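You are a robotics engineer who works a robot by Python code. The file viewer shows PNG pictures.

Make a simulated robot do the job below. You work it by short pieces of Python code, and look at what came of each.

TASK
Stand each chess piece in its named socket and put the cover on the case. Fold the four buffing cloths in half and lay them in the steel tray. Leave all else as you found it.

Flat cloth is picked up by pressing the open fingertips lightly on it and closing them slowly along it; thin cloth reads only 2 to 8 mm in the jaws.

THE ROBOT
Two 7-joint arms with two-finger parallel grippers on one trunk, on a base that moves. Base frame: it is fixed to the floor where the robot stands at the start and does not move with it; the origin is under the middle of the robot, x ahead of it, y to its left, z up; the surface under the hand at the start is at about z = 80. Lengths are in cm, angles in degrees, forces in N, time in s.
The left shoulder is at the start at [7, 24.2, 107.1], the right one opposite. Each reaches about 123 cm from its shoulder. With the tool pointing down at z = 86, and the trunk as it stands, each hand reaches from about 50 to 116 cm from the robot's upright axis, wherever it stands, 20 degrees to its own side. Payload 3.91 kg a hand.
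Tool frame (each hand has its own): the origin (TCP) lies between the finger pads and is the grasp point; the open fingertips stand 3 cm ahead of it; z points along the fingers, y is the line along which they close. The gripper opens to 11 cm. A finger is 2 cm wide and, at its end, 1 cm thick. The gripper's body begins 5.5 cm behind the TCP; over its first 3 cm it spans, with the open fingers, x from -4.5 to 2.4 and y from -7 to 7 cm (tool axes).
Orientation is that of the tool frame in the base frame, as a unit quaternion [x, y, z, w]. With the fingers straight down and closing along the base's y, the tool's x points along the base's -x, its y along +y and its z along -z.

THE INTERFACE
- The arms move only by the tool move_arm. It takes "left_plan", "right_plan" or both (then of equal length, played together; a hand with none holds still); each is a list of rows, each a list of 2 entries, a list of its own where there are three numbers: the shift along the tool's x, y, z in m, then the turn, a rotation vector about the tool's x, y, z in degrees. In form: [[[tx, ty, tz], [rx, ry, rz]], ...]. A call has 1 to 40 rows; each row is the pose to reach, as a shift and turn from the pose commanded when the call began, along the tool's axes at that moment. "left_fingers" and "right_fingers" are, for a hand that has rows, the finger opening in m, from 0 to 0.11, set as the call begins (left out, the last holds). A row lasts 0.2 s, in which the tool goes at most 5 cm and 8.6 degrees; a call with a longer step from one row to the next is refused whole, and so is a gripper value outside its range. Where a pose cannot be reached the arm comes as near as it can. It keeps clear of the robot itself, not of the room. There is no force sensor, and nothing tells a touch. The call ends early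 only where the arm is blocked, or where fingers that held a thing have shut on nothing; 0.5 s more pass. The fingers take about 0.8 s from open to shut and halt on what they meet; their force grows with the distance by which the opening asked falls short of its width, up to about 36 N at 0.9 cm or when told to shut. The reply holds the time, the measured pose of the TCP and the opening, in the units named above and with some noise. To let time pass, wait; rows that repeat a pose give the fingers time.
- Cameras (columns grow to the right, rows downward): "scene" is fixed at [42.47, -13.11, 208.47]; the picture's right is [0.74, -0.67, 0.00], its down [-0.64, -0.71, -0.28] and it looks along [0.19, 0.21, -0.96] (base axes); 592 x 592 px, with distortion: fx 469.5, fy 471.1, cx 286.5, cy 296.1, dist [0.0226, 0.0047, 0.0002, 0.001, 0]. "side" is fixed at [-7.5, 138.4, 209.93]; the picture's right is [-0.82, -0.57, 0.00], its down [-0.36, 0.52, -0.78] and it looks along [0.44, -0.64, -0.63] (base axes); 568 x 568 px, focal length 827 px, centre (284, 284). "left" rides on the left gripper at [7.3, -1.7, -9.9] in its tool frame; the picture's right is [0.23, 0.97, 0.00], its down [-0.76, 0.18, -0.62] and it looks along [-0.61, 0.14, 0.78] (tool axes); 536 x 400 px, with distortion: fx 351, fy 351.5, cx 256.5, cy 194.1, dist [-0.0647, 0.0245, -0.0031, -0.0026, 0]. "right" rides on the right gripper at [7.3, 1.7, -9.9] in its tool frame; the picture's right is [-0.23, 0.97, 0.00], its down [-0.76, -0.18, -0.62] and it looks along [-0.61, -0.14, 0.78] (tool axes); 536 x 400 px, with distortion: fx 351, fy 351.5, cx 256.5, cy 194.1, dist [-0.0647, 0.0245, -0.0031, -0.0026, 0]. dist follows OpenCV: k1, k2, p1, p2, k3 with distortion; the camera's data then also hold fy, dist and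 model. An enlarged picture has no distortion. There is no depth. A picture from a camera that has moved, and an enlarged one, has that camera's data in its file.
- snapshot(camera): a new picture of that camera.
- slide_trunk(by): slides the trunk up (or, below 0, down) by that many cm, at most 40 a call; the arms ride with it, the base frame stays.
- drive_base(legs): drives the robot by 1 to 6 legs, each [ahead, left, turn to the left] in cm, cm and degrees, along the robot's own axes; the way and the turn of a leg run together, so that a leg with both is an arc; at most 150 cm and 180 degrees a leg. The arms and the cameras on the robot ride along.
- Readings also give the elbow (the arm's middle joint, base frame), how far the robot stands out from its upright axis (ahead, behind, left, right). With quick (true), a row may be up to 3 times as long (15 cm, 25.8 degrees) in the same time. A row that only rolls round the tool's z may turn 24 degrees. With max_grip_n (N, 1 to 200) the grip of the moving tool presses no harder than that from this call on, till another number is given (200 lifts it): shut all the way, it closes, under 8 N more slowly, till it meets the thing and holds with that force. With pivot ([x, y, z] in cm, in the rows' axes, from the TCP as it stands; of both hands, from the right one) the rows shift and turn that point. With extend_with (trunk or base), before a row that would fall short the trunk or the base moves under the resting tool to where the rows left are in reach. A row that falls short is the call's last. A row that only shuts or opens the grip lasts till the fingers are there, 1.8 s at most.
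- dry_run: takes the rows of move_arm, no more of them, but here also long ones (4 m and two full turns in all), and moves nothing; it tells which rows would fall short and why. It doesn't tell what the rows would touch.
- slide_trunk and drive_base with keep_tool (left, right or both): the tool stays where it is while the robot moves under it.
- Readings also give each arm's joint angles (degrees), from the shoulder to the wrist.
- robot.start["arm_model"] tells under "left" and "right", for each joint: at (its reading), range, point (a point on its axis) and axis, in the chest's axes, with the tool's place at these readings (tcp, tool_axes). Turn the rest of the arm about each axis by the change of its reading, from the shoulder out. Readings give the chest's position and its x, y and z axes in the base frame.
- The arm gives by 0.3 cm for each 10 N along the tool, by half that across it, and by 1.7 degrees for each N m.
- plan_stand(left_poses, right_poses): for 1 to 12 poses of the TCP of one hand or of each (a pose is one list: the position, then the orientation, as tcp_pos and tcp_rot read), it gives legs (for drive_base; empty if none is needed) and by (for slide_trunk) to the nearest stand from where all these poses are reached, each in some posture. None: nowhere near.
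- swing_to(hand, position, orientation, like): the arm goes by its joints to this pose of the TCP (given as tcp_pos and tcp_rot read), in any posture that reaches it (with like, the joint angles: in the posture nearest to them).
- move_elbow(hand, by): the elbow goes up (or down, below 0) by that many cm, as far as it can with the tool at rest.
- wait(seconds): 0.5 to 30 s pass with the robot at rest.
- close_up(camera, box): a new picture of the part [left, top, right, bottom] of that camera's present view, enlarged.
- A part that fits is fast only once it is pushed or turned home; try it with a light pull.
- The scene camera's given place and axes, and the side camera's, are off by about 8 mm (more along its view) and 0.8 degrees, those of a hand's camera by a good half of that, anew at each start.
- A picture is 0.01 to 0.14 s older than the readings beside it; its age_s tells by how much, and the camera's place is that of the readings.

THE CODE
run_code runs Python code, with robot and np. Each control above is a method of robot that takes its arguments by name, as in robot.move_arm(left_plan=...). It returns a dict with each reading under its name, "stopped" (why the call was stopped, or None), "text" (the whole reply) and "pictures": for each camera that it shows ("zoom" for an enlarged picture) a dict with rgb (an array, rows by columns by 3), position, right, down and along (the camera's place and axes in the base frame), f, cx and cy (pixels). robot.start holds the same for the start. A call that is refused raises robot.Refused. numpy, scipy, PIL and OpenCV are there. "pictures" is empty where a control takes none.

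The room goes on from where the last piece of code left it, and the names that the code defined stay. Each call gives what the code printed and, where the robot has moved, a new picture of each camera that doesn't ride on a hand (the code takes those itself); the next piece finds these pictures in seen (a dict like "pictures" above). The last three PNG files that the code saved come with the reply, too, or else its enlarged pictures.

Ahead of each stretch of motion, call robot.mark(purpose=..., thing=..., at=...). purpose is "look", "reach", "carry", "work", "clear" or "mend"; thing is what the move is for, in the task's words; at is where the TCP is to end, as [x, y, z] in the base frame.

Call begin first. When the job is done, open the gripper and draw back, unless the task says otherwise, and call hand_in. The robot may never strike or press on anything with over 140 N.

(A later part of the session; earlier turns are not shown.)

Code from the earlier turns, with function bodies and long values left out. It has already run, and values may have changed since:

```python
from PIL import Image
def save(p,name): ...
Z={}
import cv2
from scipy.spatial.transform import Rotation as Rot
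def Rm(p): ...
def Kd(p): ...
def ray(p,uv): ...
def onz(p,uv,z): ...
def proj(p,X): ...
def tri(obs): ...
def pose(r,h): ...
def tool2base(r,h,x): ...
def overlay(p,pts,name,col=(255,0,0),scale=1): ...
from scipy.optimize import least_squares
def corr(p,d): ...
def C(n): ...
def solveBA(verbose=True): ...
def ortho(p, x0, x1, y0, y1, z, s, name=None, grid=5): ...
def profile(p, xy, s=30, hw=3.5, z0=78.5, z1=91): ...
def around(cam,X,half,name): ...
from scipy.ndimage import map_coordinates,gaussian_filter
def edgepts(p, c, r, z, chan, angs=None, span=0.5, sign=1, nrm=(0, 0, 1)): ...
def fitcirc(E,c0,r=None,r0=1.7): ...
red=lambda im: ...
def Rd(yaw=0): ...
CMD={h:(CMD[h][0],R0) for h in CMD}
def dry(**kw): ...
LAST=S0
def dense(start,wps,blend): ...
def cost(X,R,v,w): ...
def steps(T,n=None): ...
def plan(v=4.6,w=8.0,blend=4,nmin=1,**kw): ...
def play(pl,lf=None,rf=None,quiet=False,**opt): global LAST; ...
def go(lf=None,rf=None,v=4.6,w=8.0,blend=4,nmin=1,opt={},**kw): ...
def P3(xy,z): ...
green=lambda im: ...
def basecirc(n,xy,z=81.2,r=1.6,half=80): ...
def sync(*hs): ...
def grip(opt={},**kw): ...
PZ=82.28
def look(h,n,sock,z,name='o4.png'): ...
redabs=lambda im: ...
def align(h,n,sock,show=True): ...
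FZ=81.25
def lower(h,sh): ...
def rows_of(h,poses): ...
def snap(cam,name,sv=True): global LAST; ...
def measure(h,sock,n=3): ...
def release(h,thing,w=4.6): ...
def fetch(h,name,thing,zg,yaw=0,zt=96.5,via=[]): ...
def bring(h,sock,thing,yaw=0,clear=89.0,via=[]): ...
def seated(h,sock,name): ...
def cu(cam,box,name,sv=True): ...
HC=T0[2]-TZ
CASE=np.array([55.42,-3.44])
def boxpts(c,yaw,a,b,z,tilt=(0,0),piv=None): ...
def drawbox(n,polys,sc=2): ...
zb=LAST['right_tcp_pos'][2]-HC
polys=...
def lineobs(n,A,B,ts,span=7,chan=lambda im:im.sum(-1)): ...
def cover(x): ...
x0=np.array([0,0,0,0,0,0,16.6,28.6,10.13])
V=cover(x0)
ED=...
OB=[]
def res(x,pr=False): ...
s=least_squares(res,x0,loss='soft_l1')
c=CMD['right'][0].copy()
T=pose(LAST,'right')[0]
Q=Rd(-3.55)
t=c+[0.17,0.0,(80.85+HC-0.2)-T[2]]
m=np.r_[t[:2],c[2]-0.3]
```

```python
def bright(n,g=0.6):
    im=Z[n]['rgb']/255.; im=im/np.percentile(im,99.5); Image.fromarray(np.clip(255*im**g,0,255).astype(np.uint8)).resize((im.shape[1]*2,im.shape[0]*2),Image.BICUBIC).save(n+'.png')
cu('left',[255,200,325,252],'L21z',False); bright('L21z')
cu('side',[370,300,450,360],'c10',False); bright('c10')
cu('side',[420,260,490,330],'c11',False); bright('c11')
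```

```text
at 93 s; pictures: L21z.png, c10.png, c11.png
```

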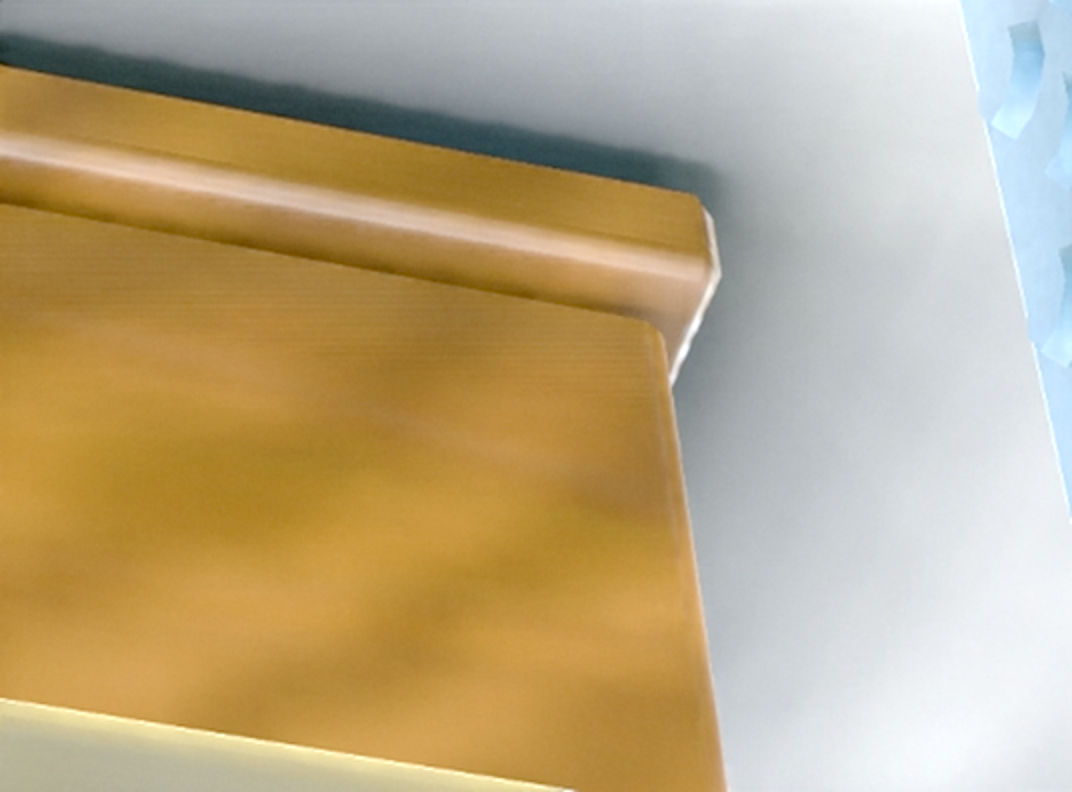

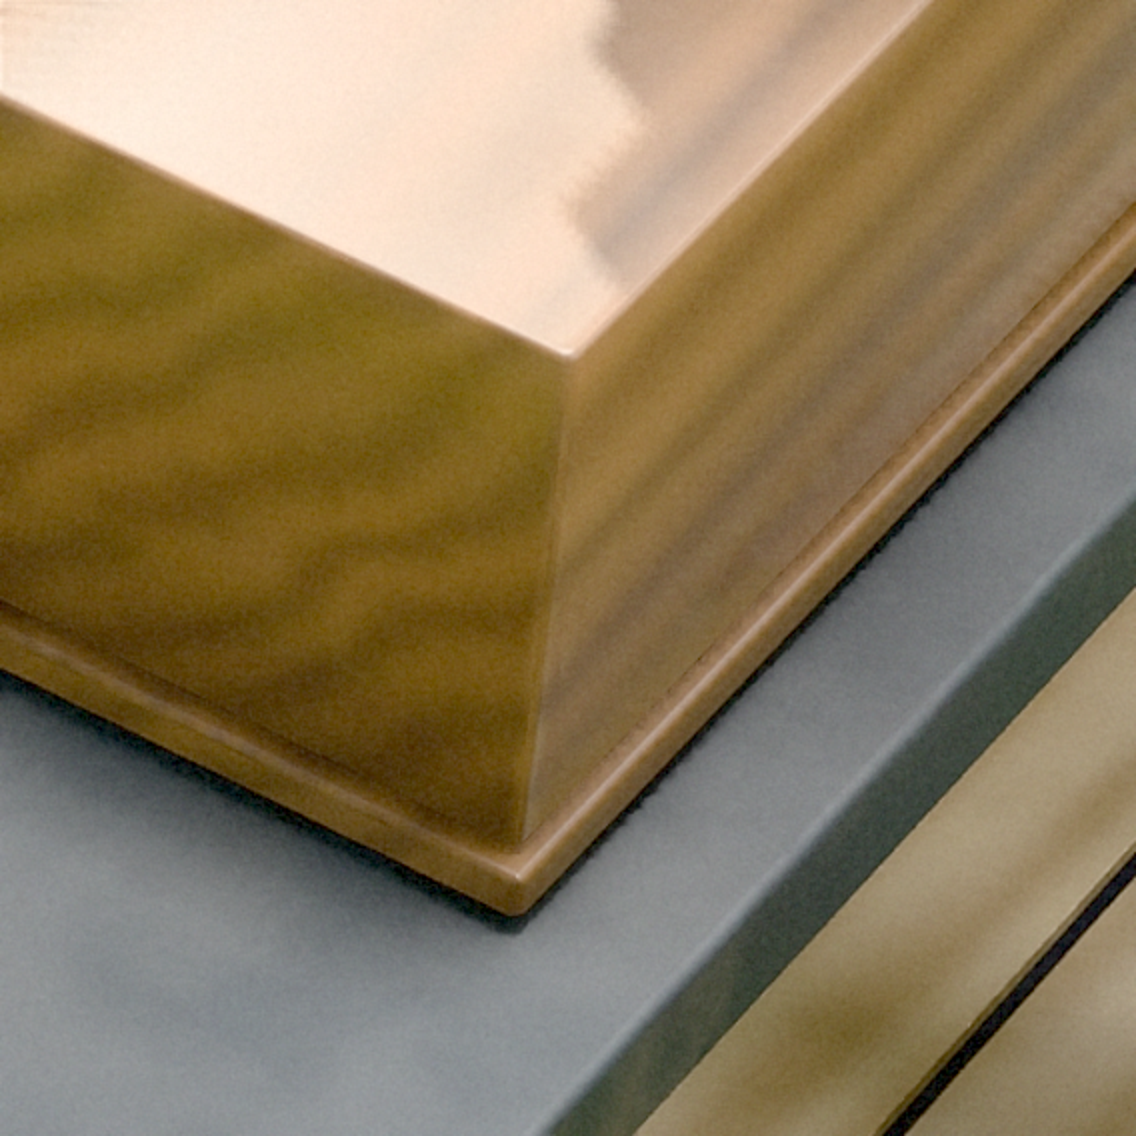

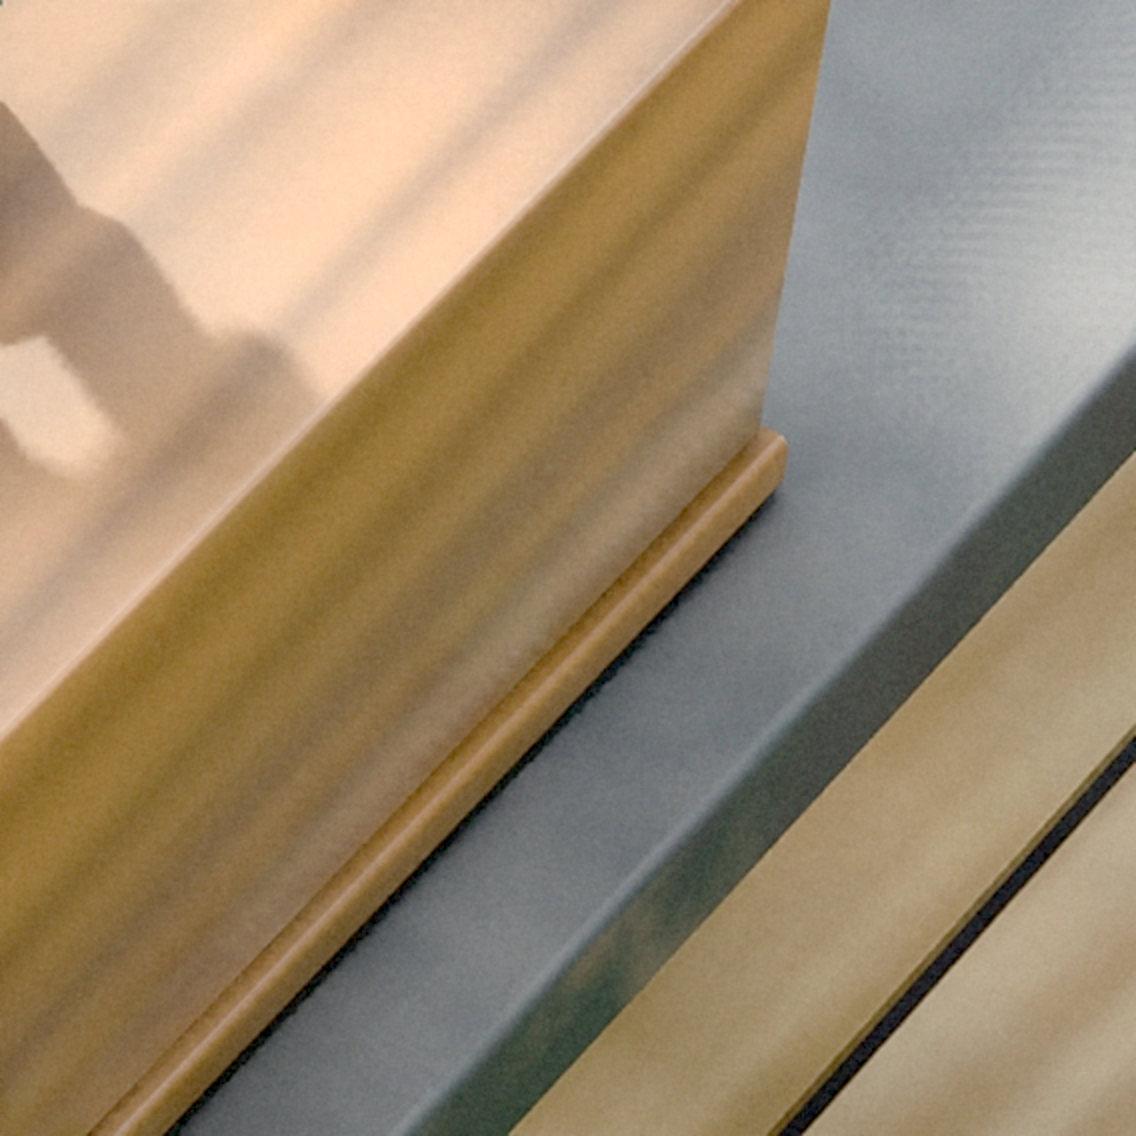

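```python
def zon(p,uv,xy):
    v=ray(p,uv)[0]; o=p['position']; t=np.dot(np.array(xy[:2])-o[:2],v[:2])/np.dot(v[:2],v[:2]); return (o+t*v)[2]
Pl=boxpts((55.45,-3.5),-3.4,14.8,27.0,PZ)
im=Z['c3']['rgb'][410:500,240:330]; a=cv2.resize(im,None,fx=8,fy=8,interpolation=cv2.INTER_CUBIC)
im=Z['c9']['rgb'][478:568,240:330]; b=cv2.resize(im,None,fx=8,fy=8,interpolation=cv2.INTER_CUBIC)
Image.fromarray(np.clip(255*(np.hstack([a,b])/200.)**.7,0,255).astype(np.uint8)).save('o6.png')
top=onz(C('c3'),(285,436.5),PZ); print(top,[ (v,round(zon(C('c3'),(284,v),top),2)) for v in(450,451,452,453,454)])
ct=tri([(C('c8'),(47,186)),(C('c9'),(294,391))]); print(ct); print([(v,round(zon(C('c9'),(282.5,v),ct[0]),2)) for v in(524,526,528,530)])
c0=tri([(C('v1'),(61,210)),(C('v2'),(292,355))]); print(c0,[(v,round(zon(C('v2'),(270,v),c0[0]),2)) for v in(485,487,489)])
```

```text
[48.82 10.4  82.28] [(450, np.float64(81.26)), (451, np.float64(81.18)), (452, np.float64(81.11)), (453, np.float64(81.03)), (454, np.float64(80.96))]
(array([48.07, 11.1 , 91.43]), array([0.05, 0.05]))
[(524, np.float64(81.34)), (526, np.float64(81.18)), (528, np.float64(81.03)), (530, np.float64(80.87))]
(array([ 47.33, -31.42,  90.17]), array([0.01, 0.01])) [(485, np.float64(80.09)), (487, np.float64(79.94)), (489, np.float64(79.78))]
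at 93 s; pictures: o6.png
```

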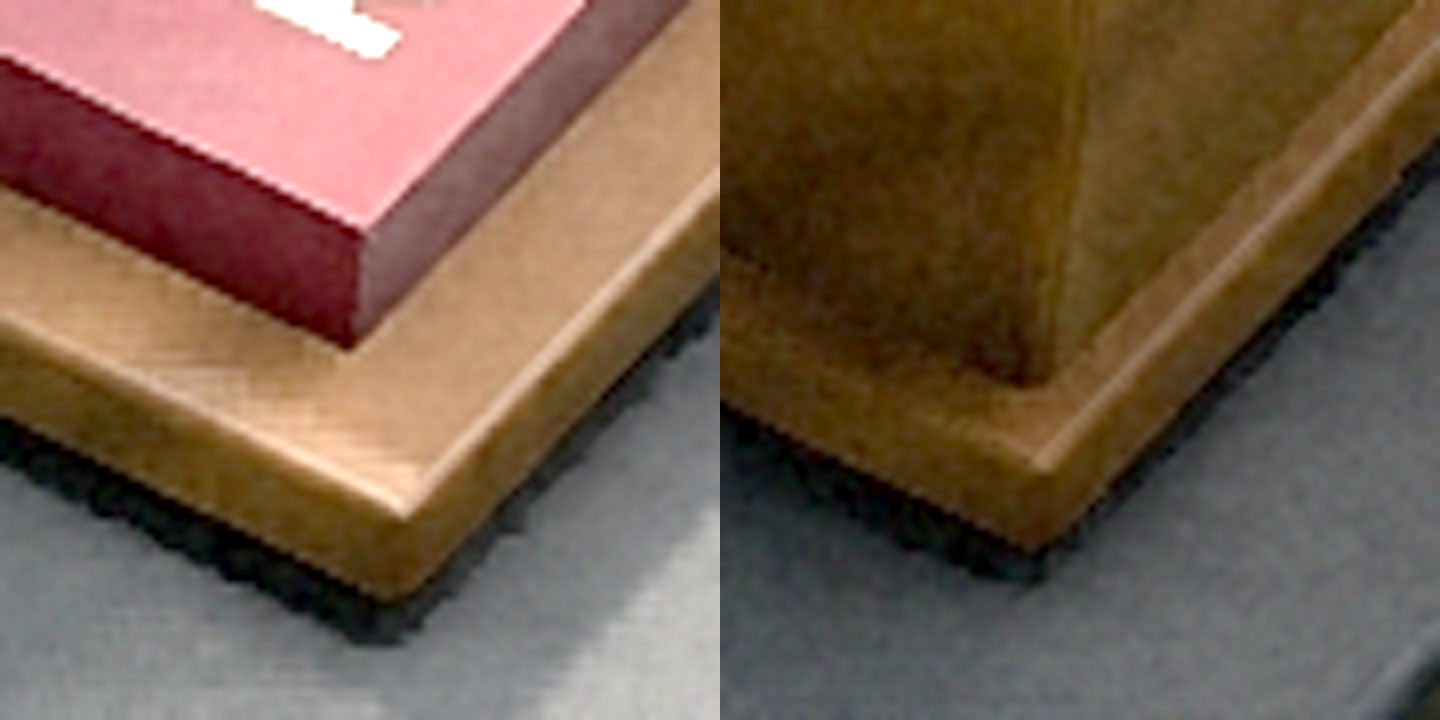

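```python
cu('scene',[300,235,455,390],'tr'); cu('scene',[95,115,245,265],'gr')
ortho(C('tr'),62,98,-28,16,84.1,22,'o7.png',2)
snap('scene','sc1',False); snap('side','sd1',False)
print('left wall foot',onz(C('sc0'),[(135,220),(27,288)],0))
print('table corners',onz(C('sc1'),[(262,25),(76,143)],80))
print('card top', tri([(C('sc0'),(421,139)),(C('sd0'),(156,181))]), tri([(C('sc0'),(549,264)),(C('sd0'),(269,115))]))
print('card bottom', tri([(C('sc0'),(362,219)),(C('sd0'),(211,289))]), tri([(C('sc0'),(461,328)),(C('sd0'),(313,214))]))
print('side: wall top',onz(C('sd0'),[(0,417),(205,567)],150),onz(C('sd0'),[(0,417),(205,567)],180))
```

```text
left wall foot [[ 52.07 110.23   0.  ]
 [ -5.61 115.54   0.  ]]
table corners [[123.32  91.97  80.  ]
 [ 50.18  96.07  80.  ]]
card top (array([113.49,  17.6 , 106.23]), array([0.14, 0.14])) (array([110.99, -24.64, 106.21]), array([0.21, 0.21]))
card bottom (array([98.87, 18.02, 80.29]), array([0.04, 0.04])) (array([ 96.06, -23.78,  80.38]), array([0.27, 0.27]))
side: wall top [[ 46.57 109.37 150.  ]
 [ 19.95 110.9  150.  ]] [[ 19.67 123.76 180.  ]
 [  6.35 124.53 180.  ]]
at 93 s; pictures: tr.png, gr.png, o7.png
```

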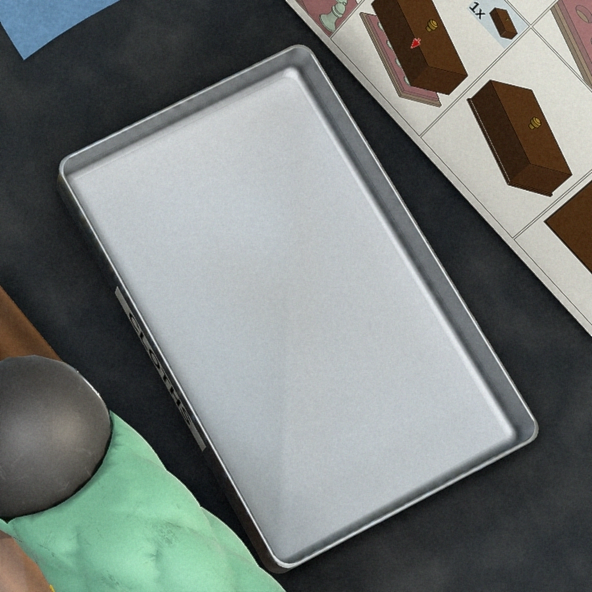

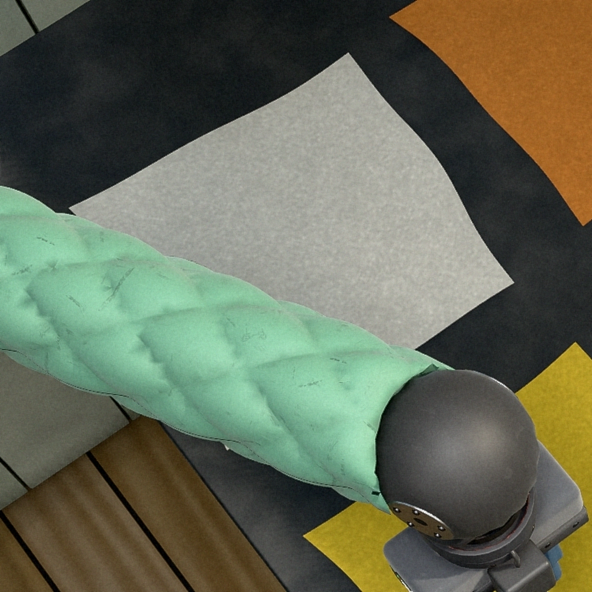

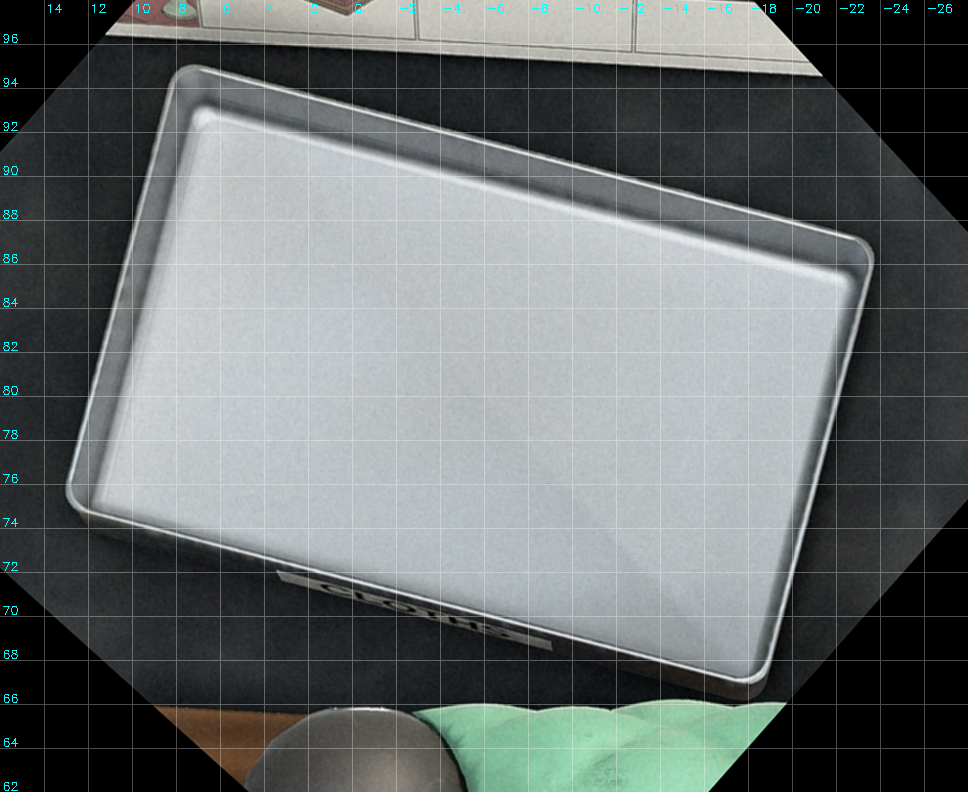

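```python
g=onz(C('gr'),[(349,52),(68,207),(514,283)],79.95); print(g)
CL={'yellow':np.array([(75.71,46.39),(74.75,21.53),(49.57,22.7),(50.52,47.62)]),
    'blue':np.array([(107.31,43.95),(104.98,19.25),(79.95,21.73),(82.14,46.52)]),
    'orange':np.array([(108.47,77.8),(107.99,52.88),(82.6,53.67),(83.18,78.62)]),
    'grey':np.array([g[0,:2],(75.47,53.46),(50.45,56.96),g[1,:2]])}
def cframe(Q):
    a=(Q[0]+Q[3])/2;b=(Q[1]+Q[2])/2; v=(a-b)/np.linalg.norm(a-b); return (a+b)/2,np.degrees(np.arctan2(-v[0],v[1])),v
for k,Q in CL.items(): print(k,cframe(Q),[round(float(np.linalg.norm(Q[i]-Q[(i+1)%4])),1) for i in range(4)])
TC=np.array([80.95,-5.3]);TY=-14.7
tu=np.array([np.cos(np.radians(TY)),np.sin(np.radians(TY))]);tv=np.array([-tu[1],tu[0]])
HS=9.5
def trayR(tilt): return Rot.from_rotvec(np.radians(tilt)*np.r_[tv,0])*Rd(TY-90)
def traypose(h,u,ztip,tilt):
    R=trayR(tilt); tip=np.r_[TC+u*tu+(HS if h=='left' else -HS)*tv,ztip]; return tip-R.apply([0,0,3]),R
print(traypose('left',4,81,25)[0],trayR(25).apply([0,0,1]))
LP=[];RP=[]
for k,Q in CL.items():
    c,th,v=cframe(Q)
    LP.append([*(c+HS*v),82.9,*Rd(th-90).as_quat()]);RP.append([*(c-HS*v),82.9,*Rd(th-90).as_quat()])
for a in((4,81,25),(-8,95,0)):
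    p,R=traypose('left',*a);LP.append([*p,*R.as_quat()]);p,R=traypose('right',*a);RP.append([*p,*R.as_quat()])
LP=[[float(x) for x in l] for l in LP];RP=[[float(x) for x in l] for l in RP]
r=robot.plan_stand(left_poses=LP,right_poses=RP); print(r['text'])
print('base front',onz(C('sc1'),[(254,490),(215,418),(240,440)],15))
```

```text
[[78.68 78.19 79.95]
 [53.59 81.73 79.95]
 [75.42 53.4  79.95]]
yellow (array([62.64, 34.56]), np.float64(-2.197293774660573), array([0.04, 1.  ])) [24.9, 25.2, 24.9, 25.2]
blue (array([93.59, 32.86]), np.float64(-5.21843653834232), array([0.09, 1.  ])) [24.8, 25.2, 24.9, 25.3]
orange (array([95.56, 65.74]), np.float64(-1.2176535506710162), array([0.02, 1.  ])) [24.9, 25.4, 25.0, 25.3]
grey (array([64.55, 67.58]), np.float64(-7.30675219992123), array([0.13, 0.99])) [24.9, 25.3, 25.0, 25.3]
[88.46  2.55 83.72] [-0.41  0.11 -0.91]
legs: [[30.0, 22.5, 0.0]]
by: 30.0
base front [[ 18.59 -19.61  15.  ]
 [ 24.08  10.79  15.  ]
 [ 26.19  -2.19  15.  ]]
at 93 s; pictures: scene, side
```

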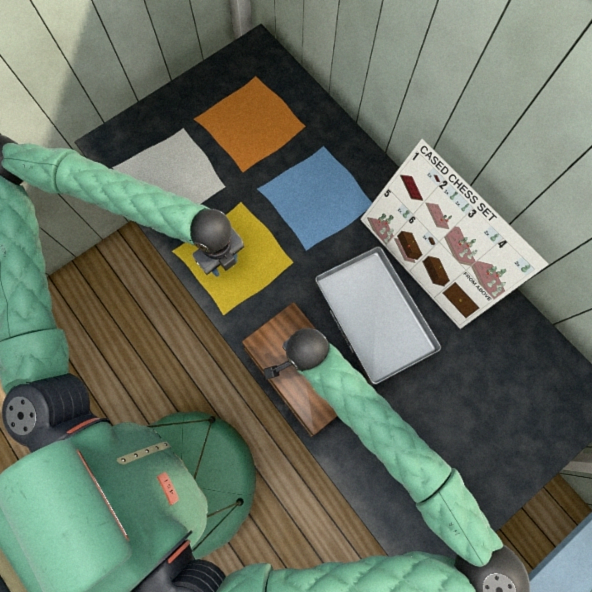

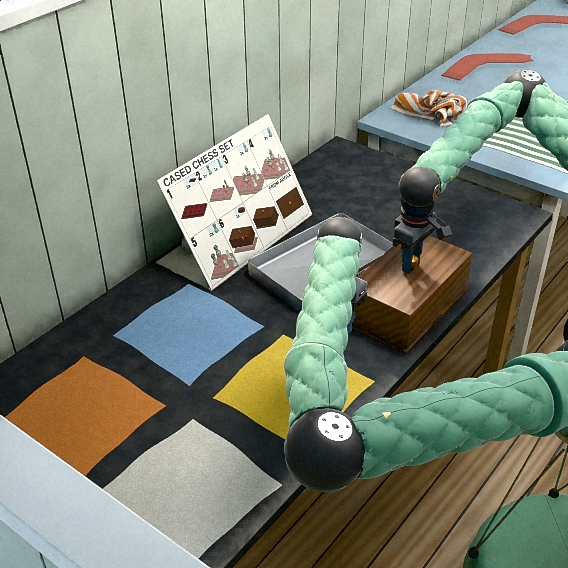

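```python
def virt(ps,b):
    Rz=Rot.from_euler('z',-b[2],degrees=True)
    return [(Rz.apply(np.array(p)-[b[0],b[1],0])-[0,0,b[3]],Rz*R) for p,R in ps]
def seq(h,k,tilt):
    c,th,v=cframe(CL[k]); xy=c+(HS if h=='left' else -HS)*v; R=Rd(th-90)
    return [(P3(xy,100),R),(P3(xy,82.9),R),(P3(xy,101),R),traypose(h,-7,98,0),traypose(h,-7,91,tilt/2),traypose(h,4,81,tilt),traypose(h,5,92,tilt/2)]
def test(b,tilt):
    for k in CL:
        pl={h:[(CMD[h][0]+[0,0,8],Rd(-92.7) if h=='left' else Rd(-50))]+virt(seq(h,k,tilt),b) for h in('left','right')}
        print(b,tilt,k,dry(**pl)[:330])
test((12,16,18,0),20); test((14,16,18,15),20)
```

```text
(12, 16, 18, 0) 20 yellow every row is in reach
(12, 16, 18, 0) 20 blue every row is in reach
(12, 16, 18, 0) 20 orange every row is in reach
(12, 16, 18, 0) 20 grey every row is in reach
(14, 16, 18, 15) 20 yellow every row is in reach
(14, 16, 18, 15) 20 blue every row is in reach
(14, 16, 18, 15) 20 orange every row is in reach
(14, 16, 18, 15) 20 grey every row is in reach
at 93 s; pictures: scene, side
```

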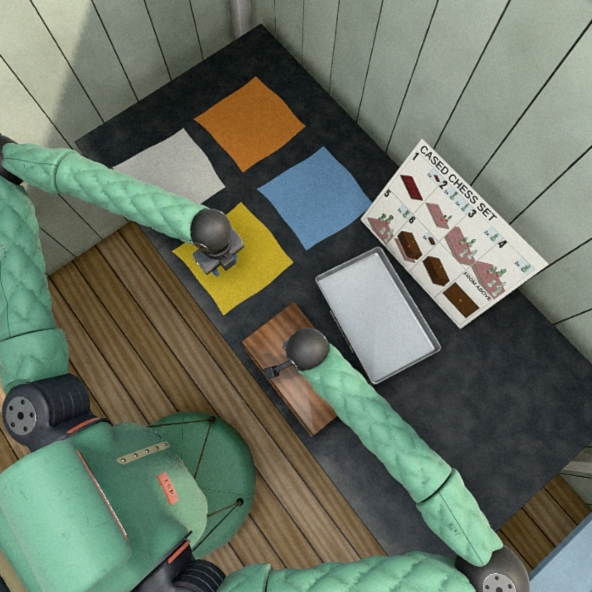

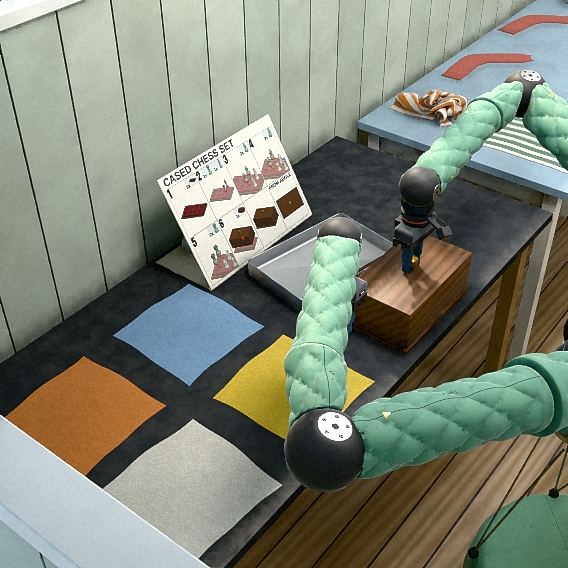

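```python
test((12,16,18,0),30)
release('right','cover',w=5.0)
sync('right'); q,Q=CMD['right']
go(right=[(P3(q,99),Rd(-12)),(P3(q+[0,1,0],103),Rd(-45))])
cu('side',[335,215,480,360],'c12')
robot.mark(purpose="reach",thing="buffing cloths",at=[66,30,103])
r=robot.drive_base(legs=[[12,16,18]]); LAST=r; print(r['text'])
```

```text
(12, 16, 18, 0) 30 yellow every row is in reach
(12, 16, 18, 0) 30 blue every row is in reach
(12, 16, 18, 0) 30 orange every row is in reach
(12, 16, 18, 0) 30 grey every row is in reach
right at [55.64 -3.49 94.6 ] err [-0.1  -0.04  0.13] rot err [ 0.01  0.23 -0.12] open 4.94 elbow [51.6, -53.6, 116.5] t 93.3
right at [ 55.68  -2.47 102.82] err [ 0.04  0.02 -0.18] rot err [ 0.09  0.21 -0.03] open 4.97 elbow [50.4, -52.6, 123.1] t 95.0
clock: 97.4
left_tcp_pos: [54.87, 61.84, 99.05]
left_tcp_rot: [0.605, 0.796, 0.001, 0.001]
left_opening: 4.58
left_joint angles: [114.9, 64.3, -103.5, 130.6, 103.3, -89.8, -27.6]
left_elbow: [17.2, 95.4, 117.7]
right_tcp_pos: [63.08, 32.53, 102.83]
right_tcp_rot: [0.231, 0.973, 0.0, -0.002]
right_opening: 4.97
right_joint angles: [110.3, 35.5, -92.9, 125.4, -71.6, 87.7, -46.1]
right_elbow: [73.6, -16.7, 123.1]
trunk travel left (down, up): [-51.7, 42.3]
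robot x, y, heading: [9.86, 17.72, 18.1]
stands out: [63.0, 27.0, 80.0, 60.0]
chest position: [10.19, 18.13, 107.16]
chest axes: [[0.9506, 0.3104, -0.0082], [-0.3104, 0.9506, -0.0016], [0.0073, 0.0041, 1.0]]
at 97 s; pictures: scene, side, c12.png
```

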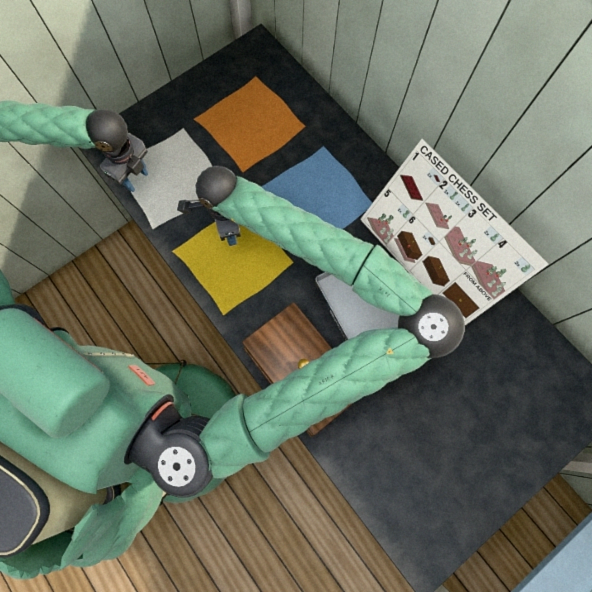

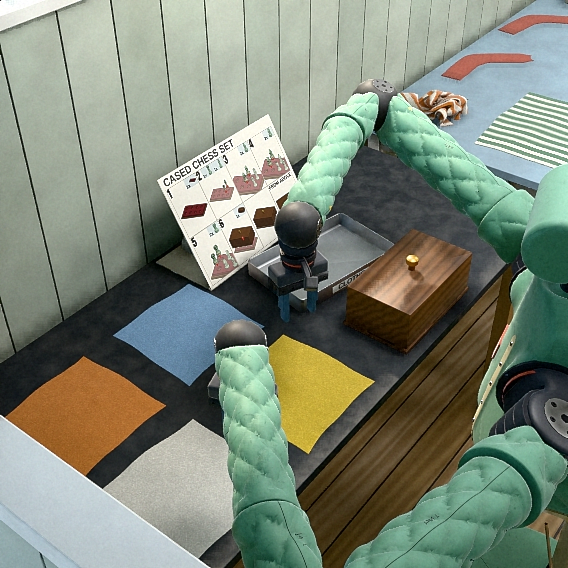

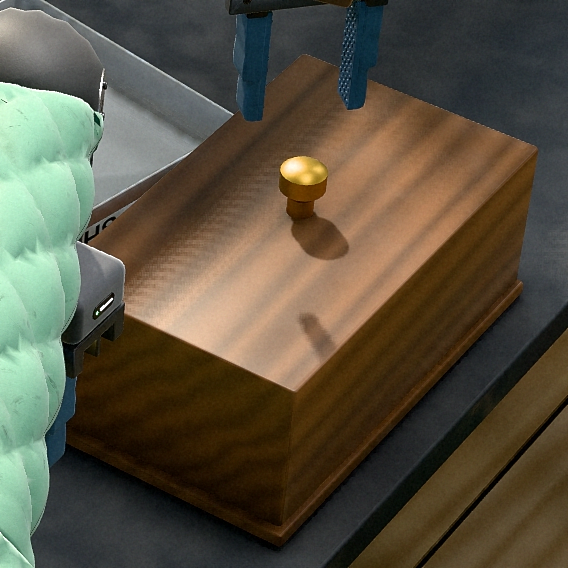

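```python
def yaw_of(R): x=R.apply([1,0,0]); return np.degrees(np.arctan2(-x[1],-x[0]))
for h in('left','right'):
    p,R=pose(LAST,h); CMD[h]=(p,Rd(yaw_of(R))); print(h,yaw_of(R))
for h in('left','right'):
    snap(h,'W'+h,False); overlay(C('W'+h),np.c_[np.vstack(list(CL.values())),np.full(16,79.95)],'W'+h+'.png',scale=2)
cu('side',[260,260,340,340],'g10',False); overlay(C('g10'),[tool2base(LAST,'right',(sx,sy*y,3)) for sx in(-1,1) for sy in(-1,1) for y in(2.5,3.5)],'g10.png')
```

```text
left -74.47334864270424
right -26.710784931411453
at 97 s; pictures: Wleft.png, Wright.png, g10.png
```

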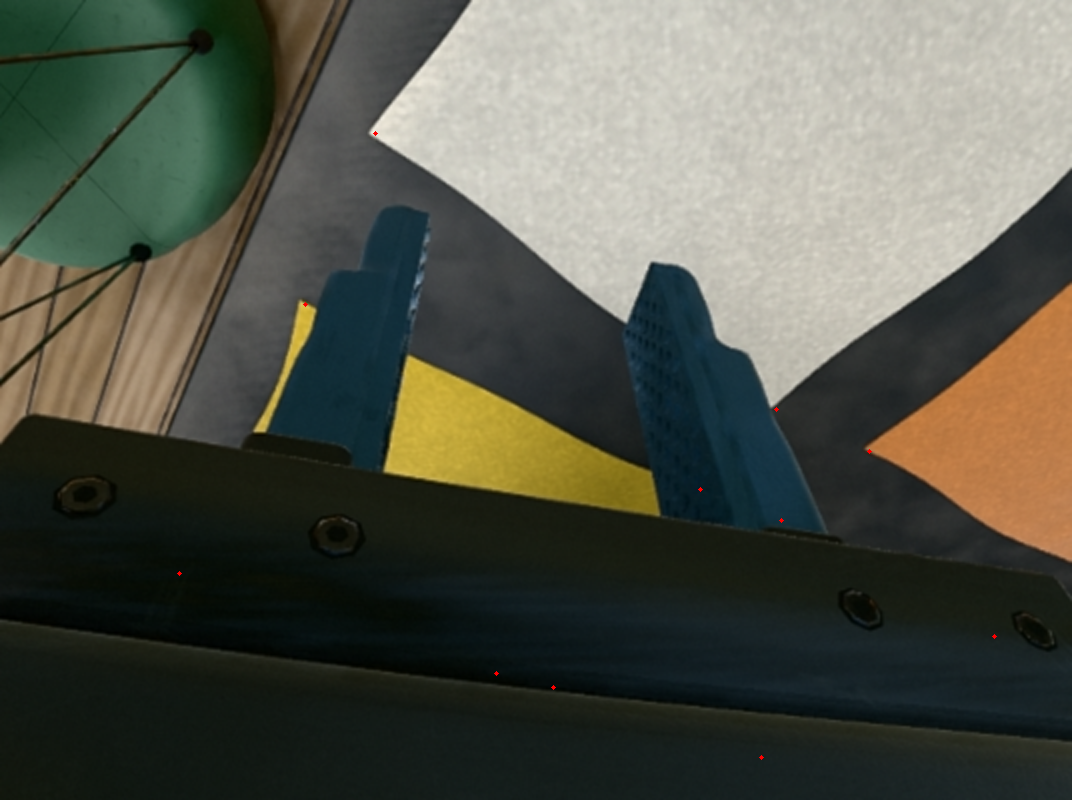

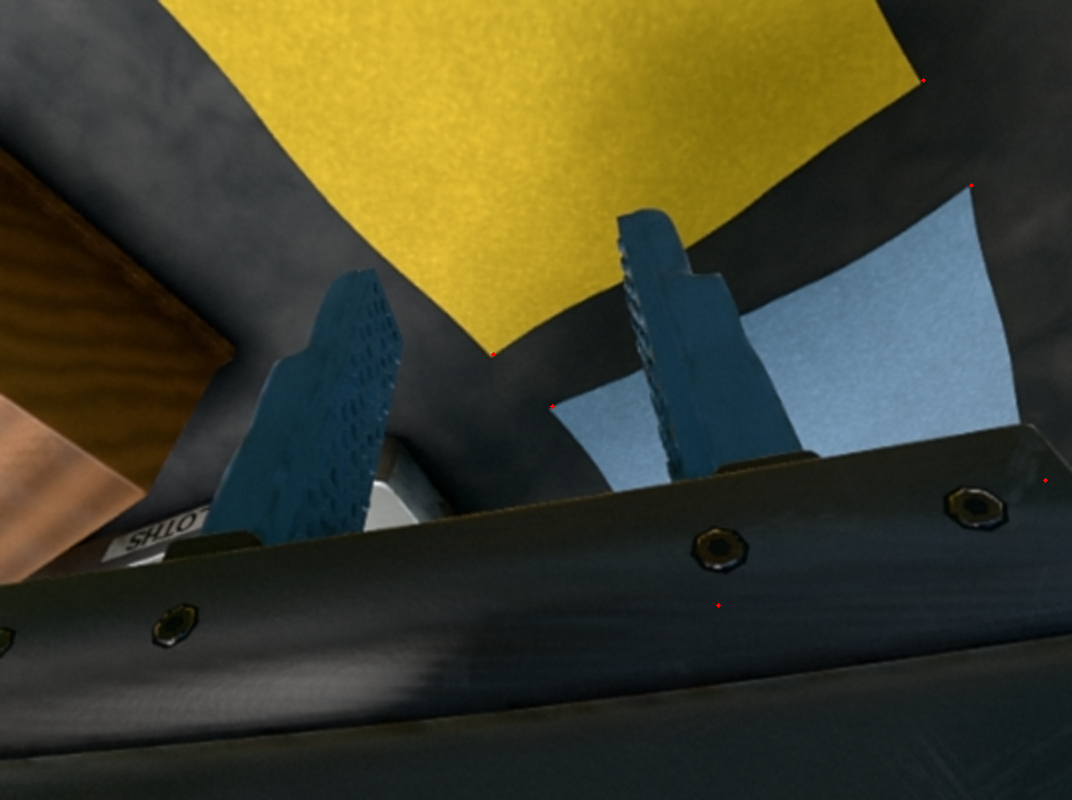

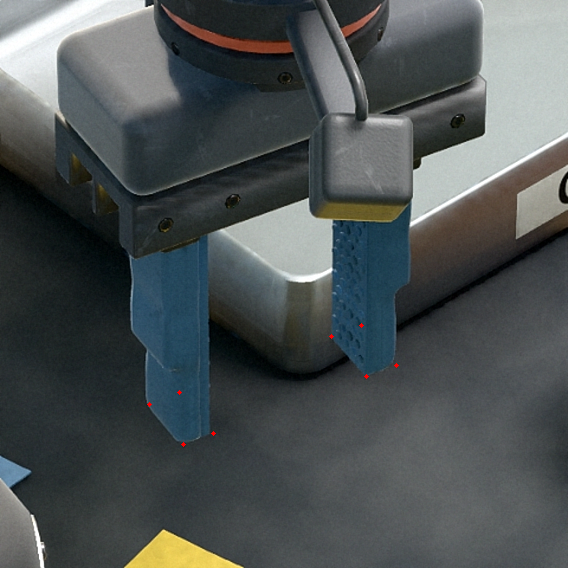

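```python
def pinchposes(k):
    c,th,v=cframe(CL[k]); return {'left':c+HS*v,'right':c-HS*v},Rd(th-90)
xy,R=pinchposes('yellow')
robot.mark(purpose="reach",thing="yellow buffing cloth",at=[*map(float,xy['right']),82.85])
pl=plan(**{h:[(P3(xy[h],89),R),(P3(xy[h],82.85),R)] for h in xy},blend=4,v=4.2)
t=dry(**pl); print(t,len(pl['left']),[round(float(np.linalg.norm((a[0]-b[0])[:2])),1) for a,b in zip(pl['left'],pl['right'])],[round(p[2],1) for p,_ in pl['left']])
if t.startswith('every'):
    play(pl,5.0,5.0); snap('left','L30'); snap('right','R30')
```

```text
every row is in reach 11 [29.6, 28.0, 26.4, 24.8, 23.3, 21.8, 20.3, 19.1, 18.8, 19.0, 19.0] [np.float64(98.4), np.float64(97.1), np.float64(95.8), np.float64(94.5), np.float64(93.2), np.float64(91.9), np.float64(90.6), np.float64(88.8), np.float64(86.2), np.float64(84.0), np.float64(82.8)]
left at [63.1  43.98 83.12] err [ 0.1  -0.07  0.27] rot err [-0.08 -0.08 -0.23] open 4.99 elbow [39.5, 86.81, 114.5] t 100.2
right at [62.13 24.96 83.13] err [-0.14 -0.11  0.28] rot err [0.   0.16 0.25] open 4.94 elbow [73.7, -22.2, 115.0] t 100.2
STOPPED stopped in row 11 (right hand): the arm was blocked; the commanded pose is now the measured one clock: 100.2
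left_tcp_pos: [63.1, 43.98, 83.12]
left_tcp_rot: [0.722, 0.692, 0.0, 0.001]
left_opening: 4.99
left_joint angles: [101.2, 40.0, -108.0, 126.1, 90.1, -76.1, -25.7]
left_elbow: [39.5, 86.81, 114.5]
right_tcp_pos: [62.13, 24.96, 83.13]
right_tcp_rot: [0.719, 0.695, -0.001, -0.001]
right_opening: 4.94
right_joint angles: [102.3, 42.1, -109.3, 134.6, -91.6, 75.8, 21.4]
right_elbow: [73.7, -22.2, 115.0]
left joints allow a turn about the tool's z of: [140.0, -200.0]
right joints allow a turn about the tool's z of: [150.0, -190.0]
trunk travel left (down, up): [-51.6, 42.4]
robot x, y, heading: [9.86, 17.71, 18.1]
stands out: [65.0, 27.0, 65.0, 67.0]
chest position: [10.29, 17.96, 107.04]
chest axes: [[0.9506, 0.3103, -0.0088], [-0.3103, 0.9506, 0.0], [0.0083, 0.0027, 1.0]]
stopped in row 11 (right hand): the arm was blocked; the commanded pose is now the measured one
at 100 s; pictures: scene, side, L30.png, R30.png
```

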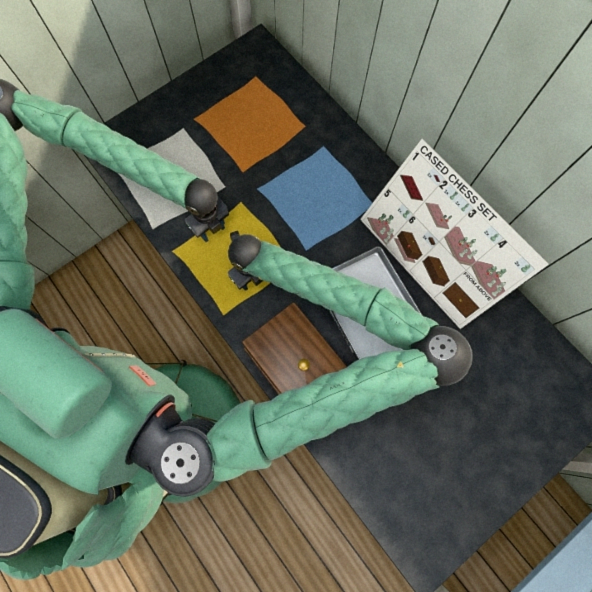

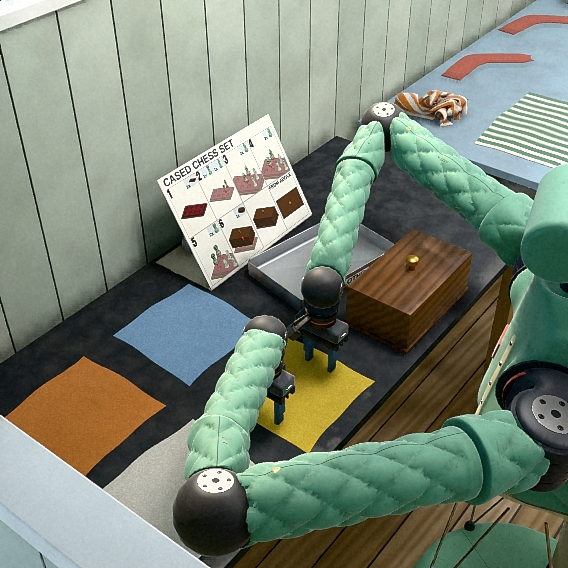

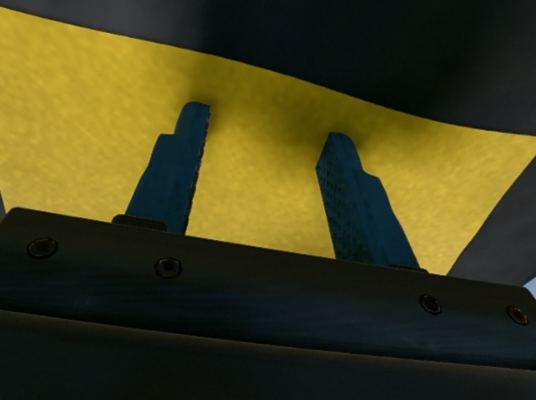

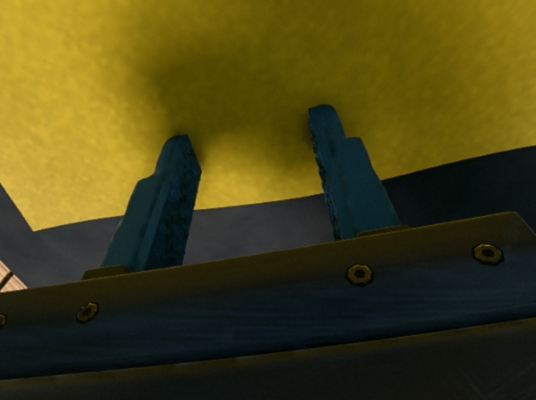

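```python
def resync():
    for h in('left','right'):
        p,R=pose(LAST,h); CMD[h]=(p,CMD[h][1])
resync()
robot.mark(purpose="work",thing="yellow buffing cloth",at=[62.13,24.96,83.0])
pl={h:[(CMD[h][0]-[0,0,0.15],CMD[h][1])]*10 for h in('left','right')}
play(pl,0,0,max_grip_n=7)
snap('left','L31'); snap('right','R31'); cu('scene',[160,180,320,340],'y1')
```

```text
left at [63.06 43.99 83.12] err [-0.04  0.01  0.15] rot err [-0.16  0.   -0.32] open 1.61 elbow [39.5, 86.8, 114.4] t 102.7
right at [62.2  25.02 83.12] err [0.07 0.06 0.14] rot err [-0.24  0.09 -0.07] open 1.79 elbow [73.8, -22.1, 115.0] t 102.7
at 103 s; pictures: scene, side, L31.png, R31.png, y1.png
```

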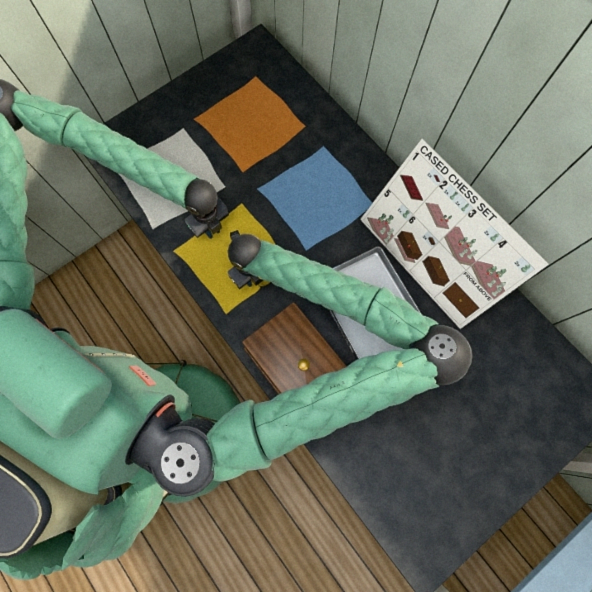

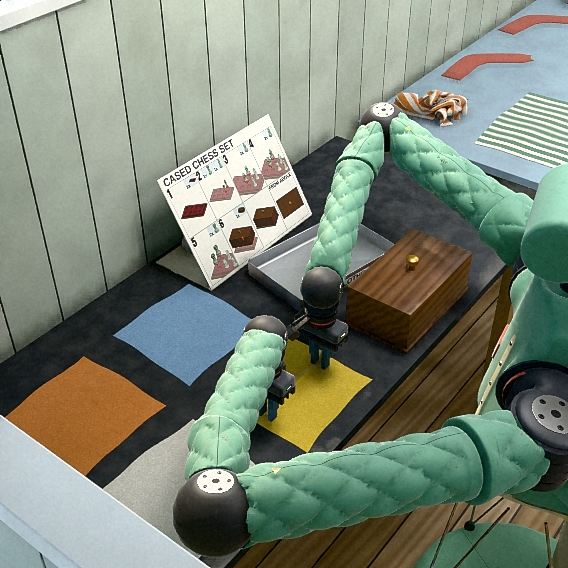

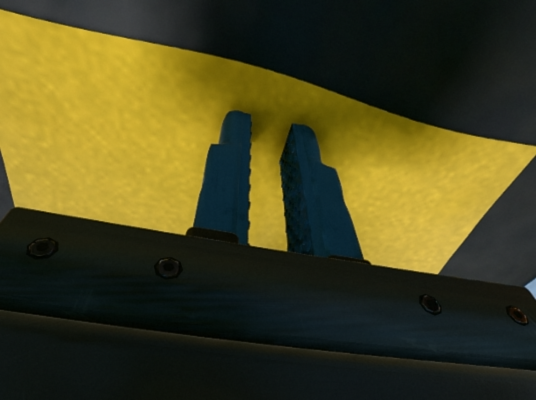

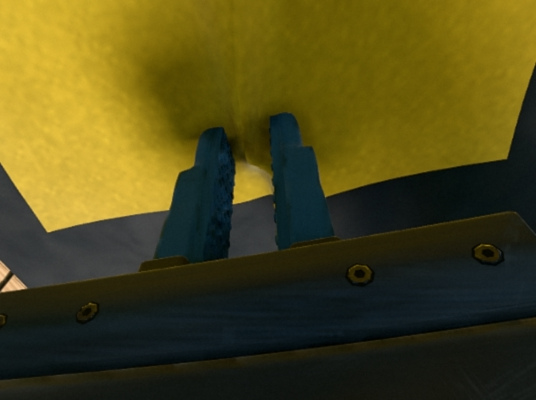

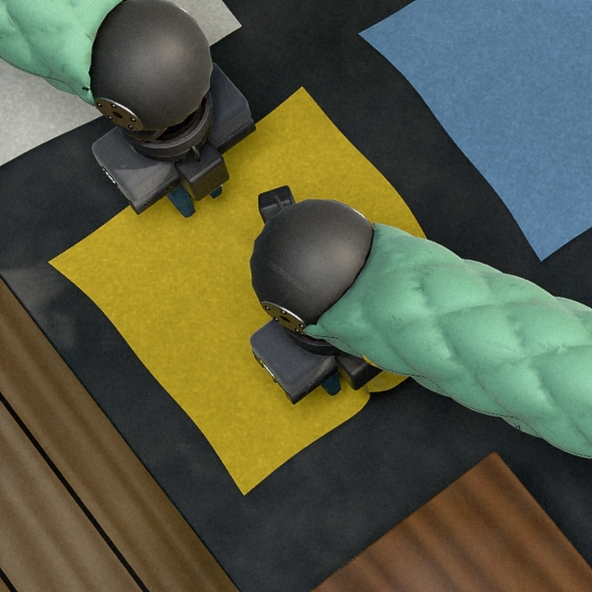

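```python
grip(left=0,right=0,opt=dict(max_grip_n=25))
def bright(n,g=0.6,sc=1):
    im=Z[n]['rgb']/255.; im=im/np.percentile(im,99.5); return np.clip(255*im**g,0,255).astype(np.uint8)
def both(tag,box=None):
    for h in('left','right'):
        if box is None: snap(h,h[0].upper()+tag,False)
        else: cu(h,box,h[0].upper()+tag,False)
    Image.fromarray(np.hstack([bright('L'+tag),bright('R'+tag)])).save('hands.png')
both('32'); cu('scene',[160,180,320,340],'y2'); cu('side',[230,310,390,470],'y3')
```

```text
left at [63.08 44.   83.11] err [-0.02  0.02  0.14] rot err [ 0.    0.   -0.32] open 0.0 elbow [39.5, 86.8, 114.4] t 103.5
right at [62.17 25.02 83.13] err [0.04 0.06 0.15] rot err [-0.24  0.09 -0.07] open 0.21 elbow [73.8, -22.1, 115.0] t 103.5
at 104 s; pictures: scene, side, hands.png, y2.png, y3.png
```

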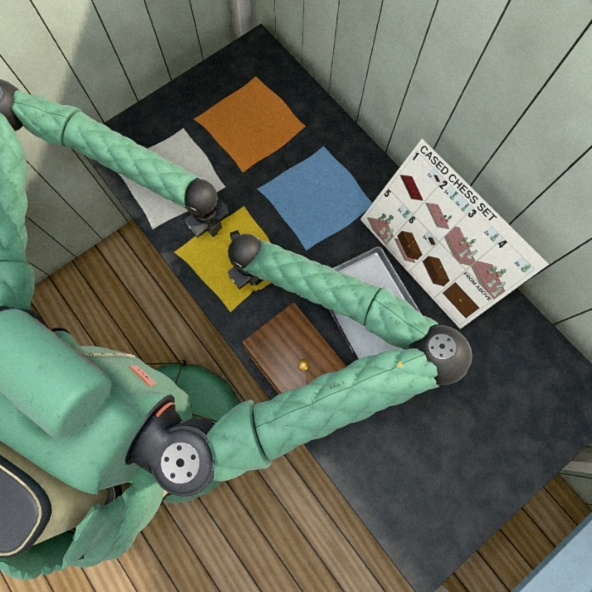

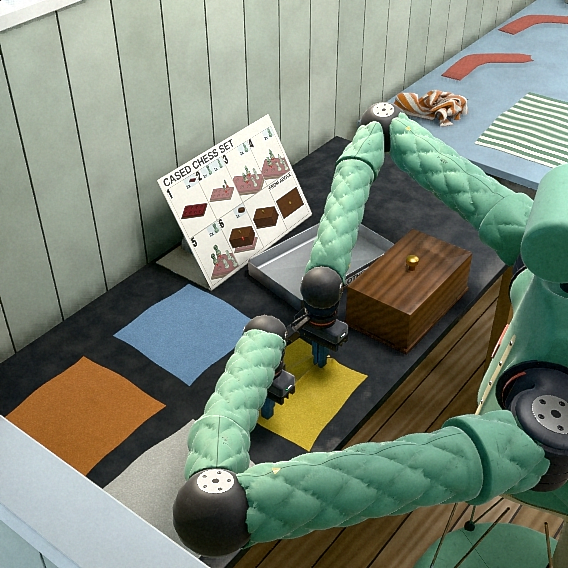

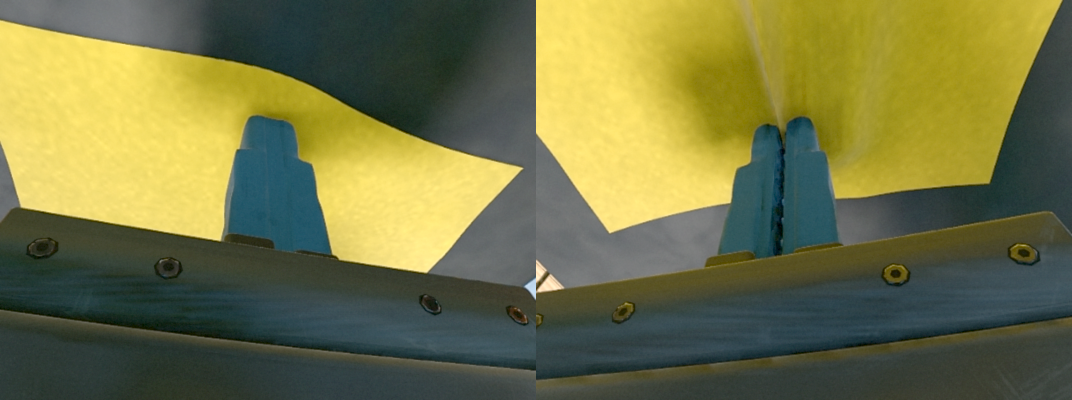

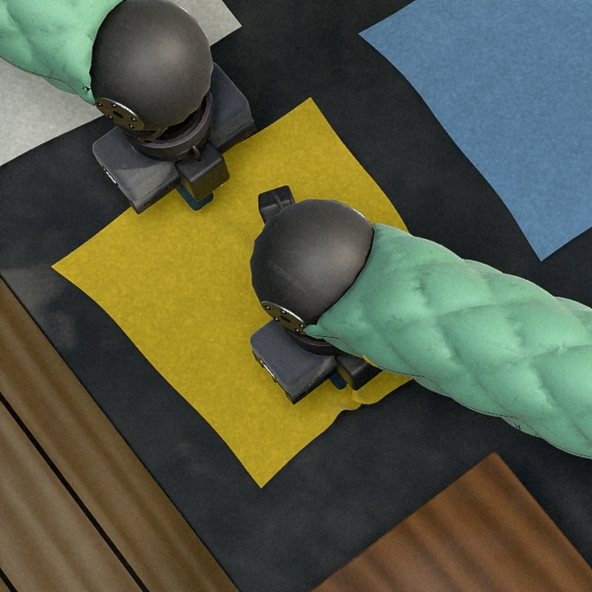

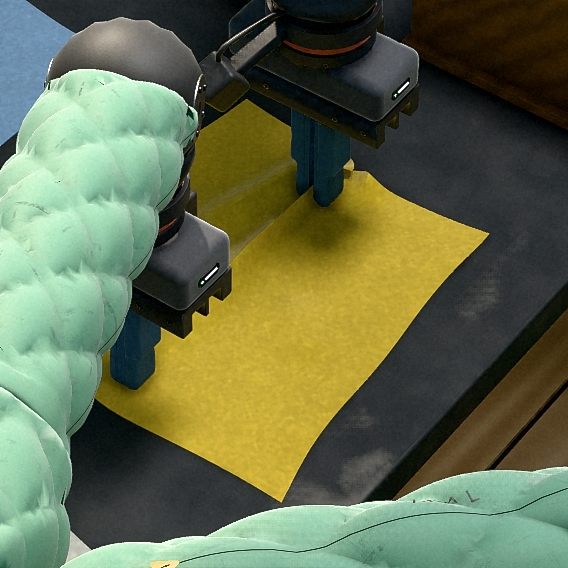

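```python
print('scene',onz(C('y2'),[(311,97),(51,266),(262,488)],80))
print('right cam',onz(C('R32'),[(74,233),(454,184)],80),'left cam',onz(C('L32'),(523,167),80))
cu('right',[140,0,400,230],'R33',False); cu('scene',[230,260,290,320],'y4',False); cu('side',[280,330,360,400],'y5',False)
for n in('R33','y4','y5'): Image.fromarray(bright(n,1.0)).save(n+'.png')
```

```text
scene [[75.55 44.69 80.  ]
 [50.73 47.09 80.  ]
 [51.66 22.09 80.  ]]
right cam [[51.6  22.1  80.  ]
 [70.76 20.26 80.  ]] left cam [75.07 44.89 80.  ]
at 104 s; pictures: R33.png, y4.png, y5.png
```

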